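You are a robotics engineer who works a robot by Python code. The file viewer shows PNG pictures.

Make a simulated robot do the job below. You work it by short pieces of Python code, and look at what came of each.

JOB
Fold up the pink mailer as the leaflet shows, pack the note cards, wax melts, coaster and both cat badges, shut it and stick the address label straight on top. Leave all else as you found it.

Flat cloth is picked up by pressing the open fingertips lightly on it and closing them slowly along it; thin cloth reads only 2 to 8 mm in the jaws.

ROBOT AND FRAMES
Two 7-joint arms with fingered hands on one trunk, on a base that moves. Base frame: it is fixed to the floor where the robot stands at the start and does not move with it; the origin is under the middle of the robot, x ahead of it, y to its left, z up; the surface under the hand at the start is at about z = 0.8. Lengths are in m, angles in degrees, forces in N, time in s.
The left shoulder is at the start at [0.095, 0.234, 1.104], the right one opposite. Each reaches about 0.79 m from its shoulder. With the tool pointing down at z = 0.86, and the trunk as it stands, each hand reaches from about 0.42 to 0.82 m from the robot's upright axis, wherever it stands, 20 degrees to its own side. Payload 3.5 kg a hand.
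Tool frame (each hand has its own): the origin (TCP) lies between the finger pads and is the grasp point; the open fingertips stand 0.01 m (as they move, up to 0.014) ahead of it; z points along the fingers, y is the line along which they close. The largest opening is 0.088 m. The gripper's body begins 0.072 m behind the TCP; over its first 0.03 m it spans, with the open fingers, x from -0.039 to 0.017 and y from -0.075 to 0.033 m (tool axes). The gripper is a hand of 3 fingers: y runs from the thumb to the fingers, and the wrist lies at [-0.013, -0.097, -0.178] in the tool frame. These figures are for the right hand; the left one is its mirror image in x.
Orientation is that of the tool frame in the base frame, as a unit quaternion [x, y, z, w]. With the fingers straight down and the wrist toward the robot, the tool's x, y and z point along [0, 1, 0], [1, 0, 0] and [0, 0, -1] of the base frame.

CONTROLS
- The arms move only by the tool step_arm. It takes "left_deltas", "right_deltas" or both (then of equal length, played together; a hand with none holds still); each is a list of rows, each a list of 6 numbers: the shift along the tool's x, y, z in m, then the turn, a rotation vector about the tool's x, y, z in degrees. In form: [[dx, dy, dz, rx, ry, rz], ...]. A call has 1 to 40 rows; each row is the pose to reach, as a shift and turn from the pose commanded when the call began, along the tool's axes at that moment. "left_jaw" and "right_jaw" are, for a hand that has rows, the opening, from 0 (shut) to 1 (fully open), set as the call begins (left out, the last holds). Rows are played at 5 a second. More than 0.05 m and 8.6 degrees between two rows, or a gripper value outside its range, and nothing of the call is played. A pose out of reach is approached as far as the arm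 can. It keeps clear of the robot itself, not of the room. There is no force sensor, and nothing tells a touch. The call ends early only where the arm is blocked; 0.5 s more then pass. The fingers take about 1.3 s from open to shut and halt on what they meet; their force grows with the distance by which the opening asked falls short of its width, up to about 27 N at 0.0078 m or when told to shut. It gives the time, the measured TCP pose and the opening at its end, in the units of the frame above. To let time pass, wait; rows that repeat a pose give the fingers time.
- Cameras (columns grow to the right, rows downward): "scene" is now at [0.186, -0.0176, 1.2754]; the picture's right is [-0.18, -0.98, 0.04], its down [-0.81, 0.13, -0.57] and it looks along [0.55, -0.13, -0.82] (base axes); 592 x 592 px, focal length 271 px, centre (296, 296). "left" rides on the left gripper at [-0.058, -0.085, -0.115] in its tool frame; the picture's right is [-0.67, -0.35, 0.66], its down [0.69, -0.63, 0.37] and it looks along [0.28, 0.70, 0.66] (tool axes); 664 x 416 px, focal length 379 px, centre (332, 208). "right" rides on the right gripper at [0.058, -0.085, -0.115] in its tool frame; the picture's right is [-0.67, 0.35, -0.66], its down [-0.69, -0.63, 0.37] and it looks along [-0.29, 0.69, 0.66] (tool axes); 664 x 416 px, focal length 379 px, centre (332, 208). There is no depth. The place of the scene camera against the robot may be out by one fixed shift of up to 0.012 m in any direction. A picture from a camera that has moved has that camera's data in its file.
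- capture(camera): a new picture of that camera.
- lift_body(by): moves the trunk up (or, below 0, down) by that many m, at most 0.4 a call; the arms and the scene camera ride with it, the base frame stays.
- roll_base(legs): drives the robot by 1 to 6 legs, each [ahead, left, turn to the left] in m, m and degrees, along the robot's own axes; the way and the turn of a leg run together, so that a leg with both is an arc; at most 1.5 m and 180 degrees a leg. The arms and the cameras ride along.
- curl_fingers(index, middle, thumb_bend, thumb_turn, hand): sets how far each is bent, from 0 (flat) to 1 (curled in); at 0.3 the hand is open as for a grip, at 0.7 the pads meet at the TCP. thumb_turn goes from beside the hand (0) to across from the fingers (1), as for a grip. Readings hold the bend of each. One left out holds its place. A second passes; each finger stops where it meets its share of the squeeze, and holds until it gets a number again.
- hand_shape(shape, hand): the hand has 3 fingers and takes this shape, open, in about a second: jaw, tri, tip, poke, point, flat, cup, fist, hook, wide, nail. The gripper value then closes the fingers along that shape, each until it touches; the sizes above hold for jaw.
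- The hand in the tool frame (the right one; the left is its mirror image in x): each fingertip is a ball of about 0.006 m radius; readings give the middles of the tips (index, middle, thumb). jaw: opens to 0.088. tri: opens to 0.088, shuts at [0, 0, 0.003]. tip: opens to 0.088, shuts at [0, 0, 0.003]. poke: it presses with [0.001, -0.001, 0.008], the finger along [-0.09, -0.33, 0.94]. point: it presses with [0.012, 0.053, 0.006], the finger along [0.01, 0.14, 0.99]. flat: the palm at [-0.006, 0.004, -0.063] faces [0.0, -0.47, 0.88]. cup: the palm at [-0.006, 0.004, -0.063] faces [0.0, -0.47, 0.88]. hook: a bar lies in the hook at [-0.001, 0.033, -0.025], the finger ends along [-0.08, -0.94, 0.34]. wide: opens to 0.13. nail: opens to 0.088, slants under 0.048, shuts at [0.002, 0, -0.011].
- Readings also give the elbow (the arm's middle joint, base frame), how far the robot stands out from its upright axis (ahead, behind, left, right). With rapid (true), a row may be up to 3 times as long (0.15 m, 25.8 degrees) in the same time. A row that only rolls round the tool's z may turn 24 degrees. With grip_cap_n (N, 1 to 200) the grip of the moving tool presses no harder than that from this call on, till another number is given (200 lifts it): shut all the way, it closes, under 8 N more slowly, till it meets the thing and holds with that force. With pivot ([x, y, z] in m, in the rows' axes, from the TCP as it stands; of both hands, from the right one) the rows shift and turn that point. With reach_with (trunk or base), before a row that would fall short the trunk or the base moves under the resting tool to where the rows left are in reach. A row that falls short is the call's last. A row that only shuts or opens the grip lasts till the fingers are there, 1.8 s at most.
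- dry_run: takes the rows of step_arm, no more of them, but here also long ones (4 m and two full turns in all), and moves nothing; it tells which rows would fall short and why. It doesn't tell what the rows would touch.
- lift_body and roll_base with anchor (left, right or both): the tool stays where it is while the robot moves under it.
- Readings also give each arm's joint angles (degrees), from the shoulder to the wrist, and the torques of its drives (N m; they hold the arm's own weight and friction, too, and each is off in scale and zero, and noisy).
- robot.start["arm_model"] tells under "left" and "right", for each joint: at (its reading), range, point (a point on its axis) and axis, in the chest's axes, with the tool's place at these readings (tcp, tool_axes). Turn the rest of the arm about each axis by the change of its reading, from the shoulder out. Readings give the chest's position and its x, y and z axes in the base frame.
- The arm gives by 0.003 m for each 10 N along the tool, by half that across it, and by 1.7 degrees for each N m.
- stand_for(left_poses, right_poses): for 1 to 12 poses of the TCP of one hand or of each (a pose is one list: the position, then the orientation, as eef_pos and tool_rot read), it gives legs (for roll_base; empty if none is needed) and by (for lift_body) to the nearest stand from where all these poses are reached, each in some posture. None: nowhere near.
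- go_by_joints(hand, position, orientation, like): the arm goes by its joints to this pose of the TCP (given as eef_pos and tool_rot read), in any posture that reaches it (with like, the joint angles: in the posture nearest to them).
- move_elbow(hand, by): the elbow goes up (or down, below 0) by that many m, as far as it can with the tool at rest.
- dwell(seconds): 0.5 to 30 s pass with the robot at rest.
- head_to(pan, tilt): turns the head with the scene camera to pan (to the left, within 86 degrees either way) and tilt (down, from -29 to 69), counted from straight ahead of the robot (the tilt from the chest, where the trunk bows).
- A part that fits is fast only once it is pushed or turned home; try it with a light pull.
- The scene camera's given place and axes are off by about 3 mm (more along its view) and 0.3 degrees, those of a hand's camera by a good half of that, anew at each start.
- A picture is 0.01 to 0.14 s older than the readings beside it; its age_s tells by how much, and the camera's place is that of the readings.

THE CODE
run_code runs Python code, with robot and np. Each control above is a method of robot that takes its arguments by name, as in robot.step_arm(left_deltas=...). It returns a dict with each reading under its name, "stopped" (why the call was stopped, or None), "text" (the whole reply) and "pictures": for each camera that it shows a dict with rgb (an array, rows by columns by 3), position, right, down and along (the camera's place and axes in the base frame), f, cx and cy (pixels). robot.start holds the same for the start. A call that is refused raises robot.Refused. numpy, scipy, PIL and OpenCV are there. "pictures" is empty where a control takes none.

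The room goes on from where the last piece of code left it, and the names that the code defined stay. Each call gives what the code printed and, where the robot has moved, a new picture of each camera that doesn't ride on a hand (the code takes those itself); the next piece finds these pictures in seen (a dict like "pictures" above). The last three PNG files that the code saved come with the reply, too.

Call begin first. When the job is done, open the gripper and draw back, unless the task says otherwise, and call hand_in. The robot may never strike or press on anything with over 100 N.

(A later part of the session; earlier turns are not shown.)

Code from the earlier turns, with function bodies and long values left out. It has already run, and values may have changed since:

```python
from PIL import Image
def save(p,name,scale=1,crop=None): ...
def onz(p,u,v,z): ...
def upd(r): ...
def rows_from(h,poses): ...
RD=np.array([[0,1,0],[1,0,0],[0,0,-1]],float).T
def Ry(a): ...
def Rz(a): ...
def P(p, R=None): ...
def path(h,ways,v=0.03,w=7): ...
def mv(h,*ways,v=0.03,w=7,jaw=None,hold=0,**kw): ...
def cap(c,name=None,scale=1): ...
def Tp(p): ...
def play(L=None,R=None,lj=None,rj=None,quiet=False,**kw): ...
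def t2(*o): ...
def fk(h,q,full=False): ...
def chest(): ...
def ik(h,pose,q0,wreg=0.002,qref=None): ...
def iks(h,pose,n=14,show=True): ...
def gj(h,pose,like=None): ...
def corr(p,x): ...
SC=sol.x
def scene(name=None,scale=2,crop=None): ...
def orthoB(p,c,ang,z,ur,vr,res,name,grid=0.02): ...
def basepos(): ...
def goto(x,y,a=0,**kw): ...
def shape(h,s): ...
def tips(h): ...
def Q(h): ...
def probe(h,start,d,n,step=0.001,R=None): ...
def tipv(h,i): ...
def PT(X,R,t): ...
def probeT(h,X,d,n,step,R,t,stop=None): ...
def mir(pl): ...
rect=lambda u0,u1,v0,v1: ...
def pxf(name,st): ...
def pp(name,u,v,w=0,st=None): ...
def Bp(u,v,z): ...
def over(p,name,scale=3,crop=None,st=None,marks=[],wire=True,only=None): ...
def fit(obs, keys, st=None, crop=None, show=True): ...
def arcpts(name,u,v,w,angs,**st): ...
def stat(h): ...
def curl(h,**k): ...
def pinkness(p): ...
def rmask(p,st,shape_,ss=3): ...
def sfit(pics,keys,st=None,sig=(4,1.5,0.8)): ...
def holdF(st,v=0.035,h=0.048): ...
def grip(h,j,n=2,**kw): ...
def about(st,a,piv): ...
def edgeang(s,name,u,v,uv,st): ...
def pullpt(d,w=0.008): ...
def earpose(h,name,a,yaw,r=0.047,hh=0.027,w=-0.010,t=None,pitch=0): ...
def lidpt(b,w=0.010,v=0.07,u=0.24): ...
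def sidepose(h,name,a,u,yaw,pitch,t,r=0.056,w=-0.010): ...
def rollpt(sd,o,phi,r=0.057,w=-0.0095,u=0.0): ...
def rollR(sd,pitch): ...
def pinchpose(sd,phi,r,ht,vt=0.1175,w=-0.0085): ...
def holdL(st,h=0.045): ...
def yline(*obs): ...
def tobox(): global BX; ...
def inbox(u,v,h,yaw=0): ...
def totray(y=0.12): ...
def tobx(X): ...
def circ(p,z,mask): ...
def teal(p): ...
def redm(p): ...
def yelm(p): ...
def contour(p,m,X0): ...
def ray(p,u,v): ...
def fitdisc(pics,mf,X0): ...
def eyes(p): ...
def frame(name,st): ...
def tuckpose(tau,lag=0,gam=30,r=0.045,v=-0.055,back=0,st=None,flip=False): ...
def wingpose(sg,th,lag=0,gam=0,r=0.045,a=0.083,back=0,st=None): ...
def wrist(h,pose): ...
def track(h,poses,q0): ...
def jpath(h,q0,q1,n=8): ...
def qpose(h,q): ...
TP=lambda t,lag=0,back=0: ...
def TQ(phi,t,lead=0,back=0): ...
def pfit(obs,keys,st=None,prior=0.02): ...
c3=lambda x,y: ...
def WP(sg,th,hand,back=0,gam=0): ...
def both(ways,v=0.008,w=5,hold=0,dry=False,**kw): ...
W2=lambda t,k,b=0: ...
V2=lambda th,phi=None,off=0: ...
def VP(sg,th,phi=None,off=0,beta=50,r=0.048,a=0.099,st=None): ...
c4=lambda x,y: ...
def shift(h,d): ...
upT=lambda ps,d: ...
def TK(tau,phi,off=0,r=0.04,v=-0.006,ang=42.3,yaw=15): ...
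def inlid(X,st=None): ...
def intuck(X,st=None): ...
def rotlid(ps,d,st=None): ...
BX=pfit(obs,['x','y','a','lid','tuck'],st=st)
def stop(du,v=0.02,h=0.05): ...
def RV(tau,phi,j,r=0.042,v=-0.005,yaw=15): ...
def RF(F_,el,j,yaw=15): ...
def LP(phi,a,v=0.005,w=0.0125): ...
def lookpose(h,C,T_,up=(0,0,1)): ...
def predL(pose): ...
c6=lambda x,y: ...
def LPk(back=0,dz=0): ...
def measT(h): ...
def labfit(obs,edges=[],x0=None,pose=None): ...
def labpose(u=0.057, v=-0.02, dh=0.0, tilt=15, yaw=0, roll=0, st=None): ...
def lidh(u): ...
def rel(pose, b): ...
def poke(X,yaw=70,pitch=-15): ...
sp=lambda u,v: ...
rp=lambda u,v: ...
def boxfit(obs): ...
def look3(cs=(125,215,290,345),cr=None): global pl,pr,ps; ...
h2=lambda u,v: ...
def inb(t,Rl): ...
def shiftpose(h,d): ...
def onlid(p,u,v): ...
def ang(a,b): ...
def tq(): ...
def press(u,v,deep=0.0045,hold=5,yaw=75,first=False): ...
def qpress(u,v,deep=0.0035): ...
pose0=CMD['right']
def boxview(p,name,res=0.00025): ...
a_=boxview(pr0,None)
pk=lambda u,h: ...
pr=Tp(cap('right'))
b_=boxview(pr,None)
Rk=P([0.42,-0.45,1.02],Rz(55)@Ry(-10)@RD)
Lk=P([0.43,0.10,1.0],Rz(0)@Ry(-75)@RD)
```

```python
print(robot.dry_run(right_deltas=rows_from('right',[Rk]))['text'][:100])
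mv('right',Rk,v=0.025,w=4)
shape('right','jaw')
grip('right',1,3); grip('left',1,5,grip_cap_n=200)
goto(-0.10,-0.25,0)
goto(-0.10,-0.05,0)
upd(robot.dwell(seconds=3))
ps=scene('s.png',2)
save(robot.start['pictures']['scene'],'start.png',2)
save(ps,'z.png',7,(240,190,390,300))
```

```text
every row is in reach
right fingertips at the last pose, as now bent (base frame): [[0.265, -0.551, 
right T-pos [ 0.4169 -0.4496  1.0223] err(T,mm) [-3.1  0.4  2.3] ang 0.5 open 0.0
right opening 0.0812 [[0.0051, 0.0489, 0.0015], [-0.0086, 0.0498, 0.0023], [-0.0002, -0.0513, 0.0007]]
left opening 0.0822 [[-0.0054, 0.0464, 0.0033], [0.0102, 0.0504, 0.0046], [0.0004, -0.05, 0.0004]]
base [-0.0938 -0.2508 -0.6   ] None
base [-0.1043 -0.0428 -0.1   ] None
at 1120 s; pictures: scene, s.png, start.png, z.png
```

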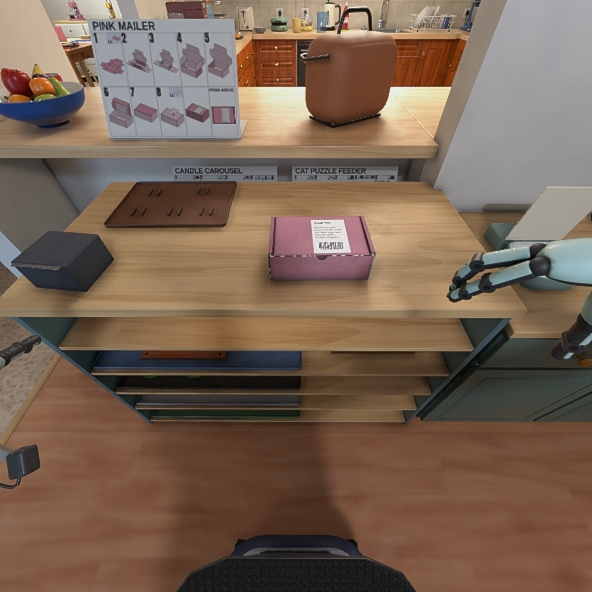

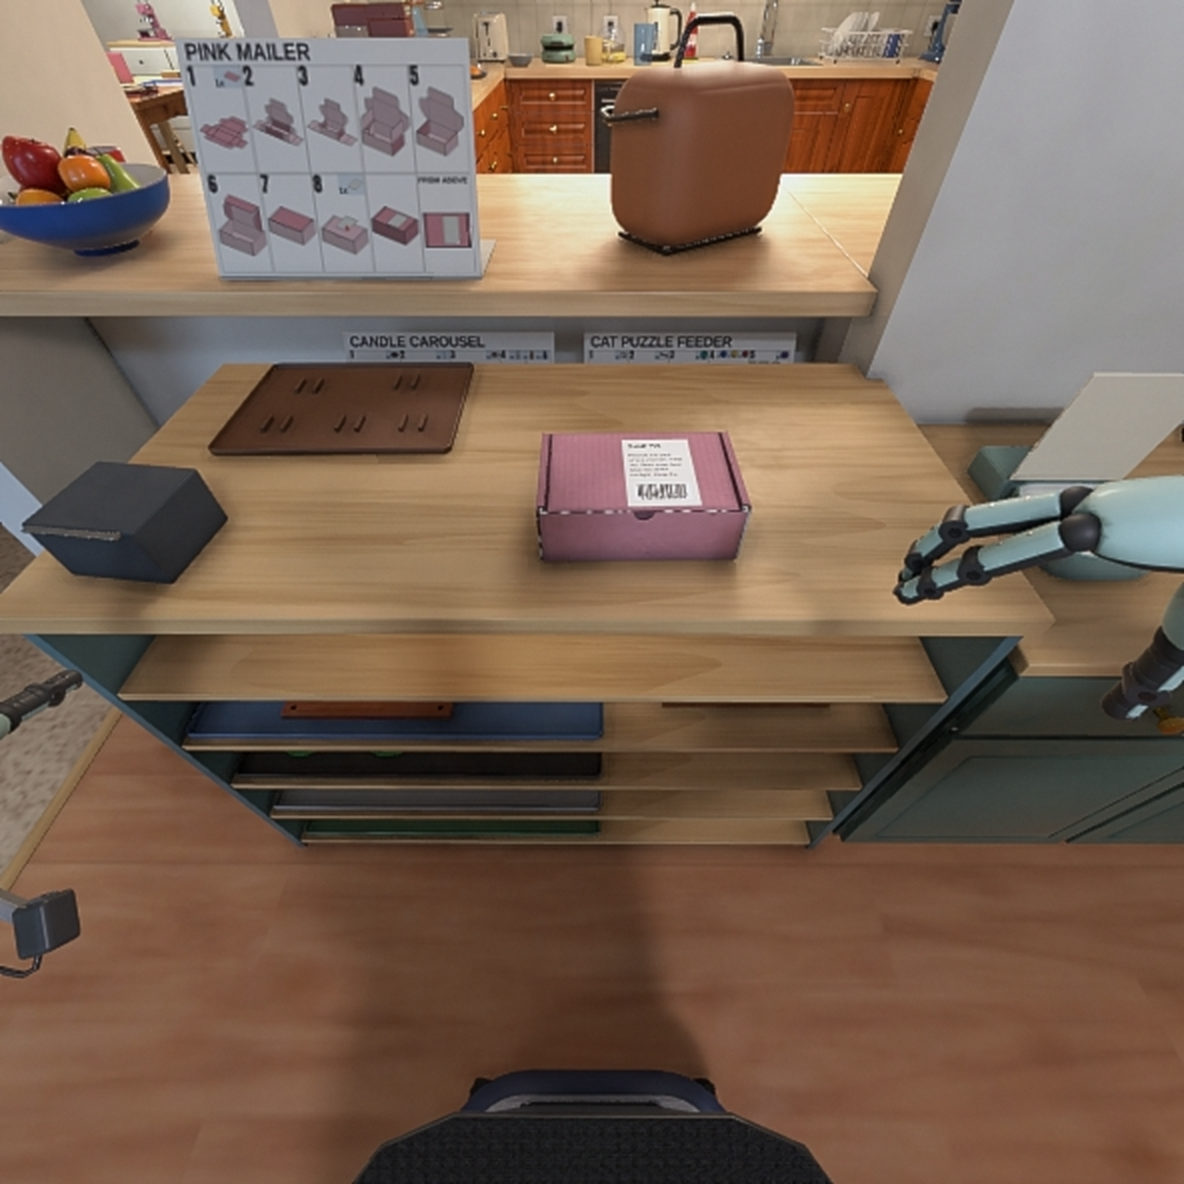

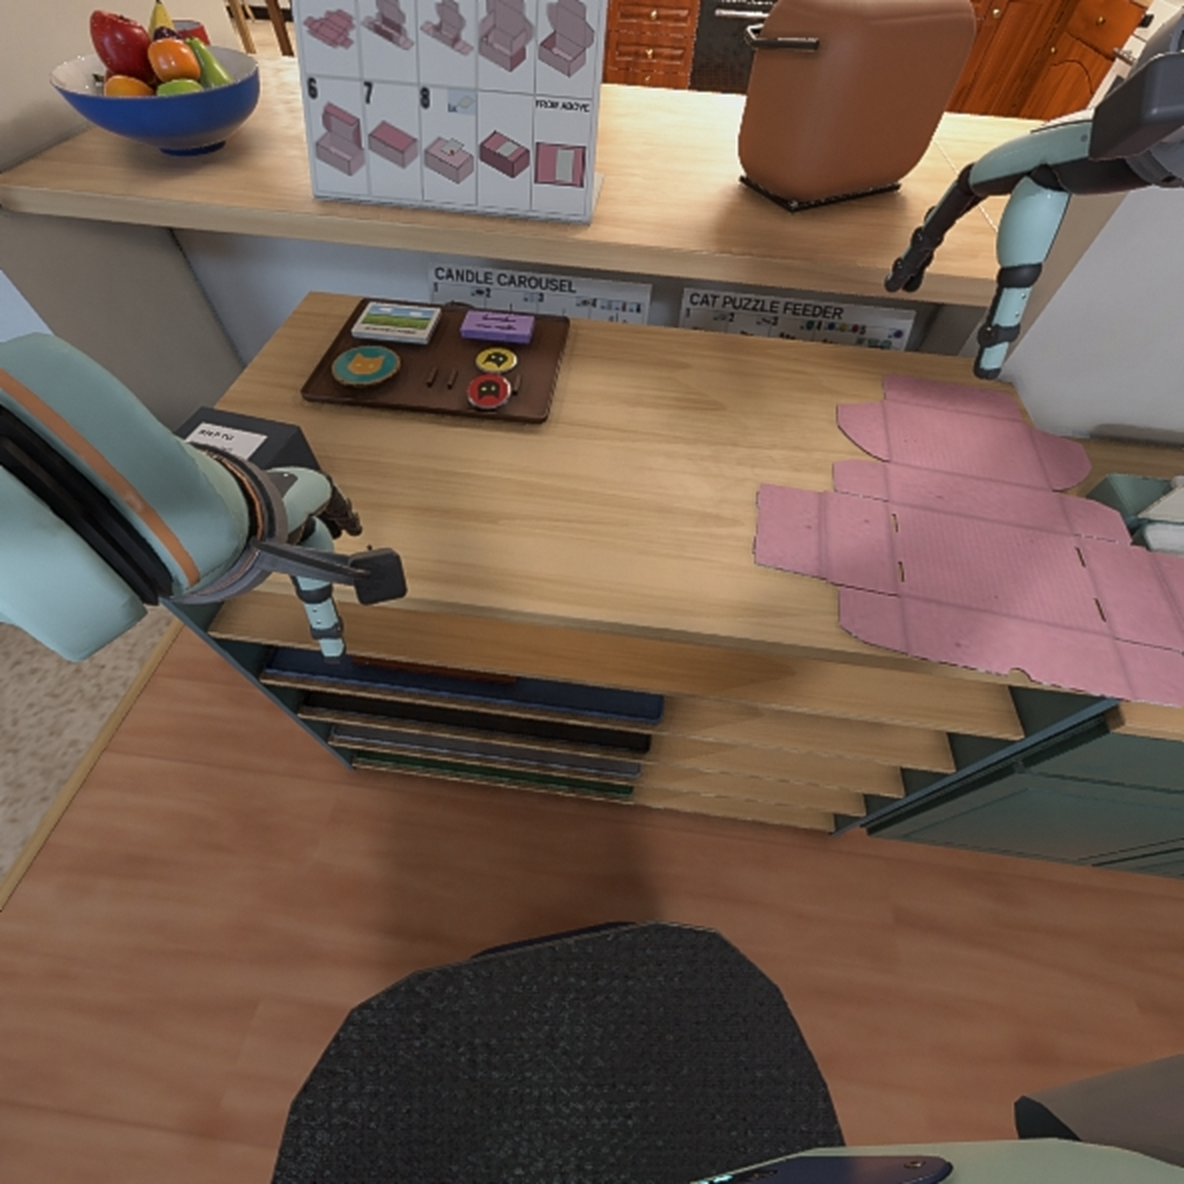

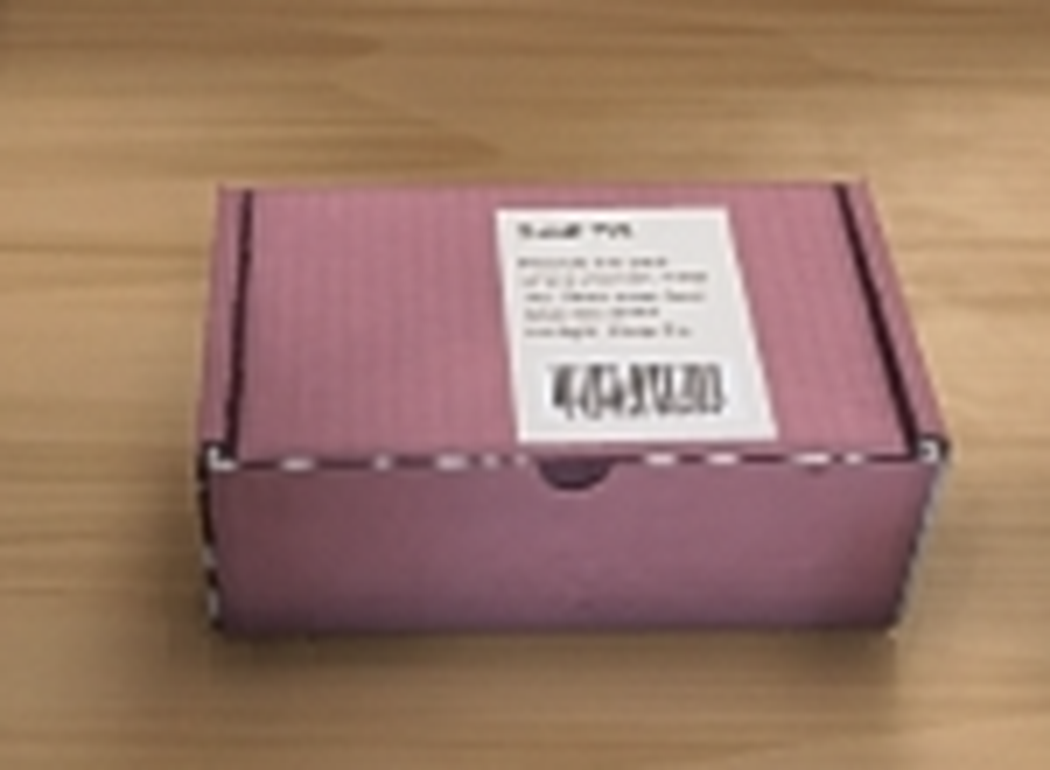

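```python
p0=corr(Tp(robot.start['pictures']['scene']),SC)
for n,a,b_,z in [('tray FL',(303,398),(210,449),0.805),('tray FR',(550,419),(449,451),0.805),('tray BR',(571,317),(474,364),0.805),('disp BL',(202,408),(96,463),0.873),('disp BR',(300,426),(197,469),0.873)]:
    print(n,np.round(onz(p0,a[0]/2,a[1]/2,z),3),np.round(onz(ps,b_[0]/2,b_[1]/2,z),3))
stat('left'); stat('right')
```

```text
tray FL [0.751 0.474 0.805] [0.76  0.48  0.805]
tray FR [0.761 0.146 0.805] [0.753 0.152 0.805]
tray BR [1.01  0.153 0.805] [1.004 0.154 0.805]
disp BL [0.633 0.509 0.873] [0.632 0.511 0.873]
disp BR [0.621 0.393 0.873] [0.62  0.392 0.873]
left T-pos [0.3237 0.2975 0.9789] err(T,mm) [ 0.1 -0.1 -0.1] ang 0.2 open 0.0822
   tips  [[0.3367, 0.2922, 1.0236], [0.3389, 0.3078, 1.0272], [0.3136, 0.2978, 0.9299]] [0.32, 0.3, 0.34, 0.97] [1.84, 3.81, 3.16, 1.3, -0.13, 0.23, 0.01]
right T-pos [ 0.2796 -0.2437  1.0219] err(T,mm) [ 0.1 -0.1  0. ] ang 0.0 open 0.0812
   tips  [[0.303, -0.2011, 1.0292], [0.3149, -0.2081, 1.0285], [0.251, -0.2852, 1.0121]] [0.31, 0.3, 0.33, 0.97] [3.94, 0.81, 3.73, -2.5, 0.07, 0.44, 0.01]
at 1120 s; pictures: none, as the robot has not moved
```

Request:
hand_in()

```text
Handed in.
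```

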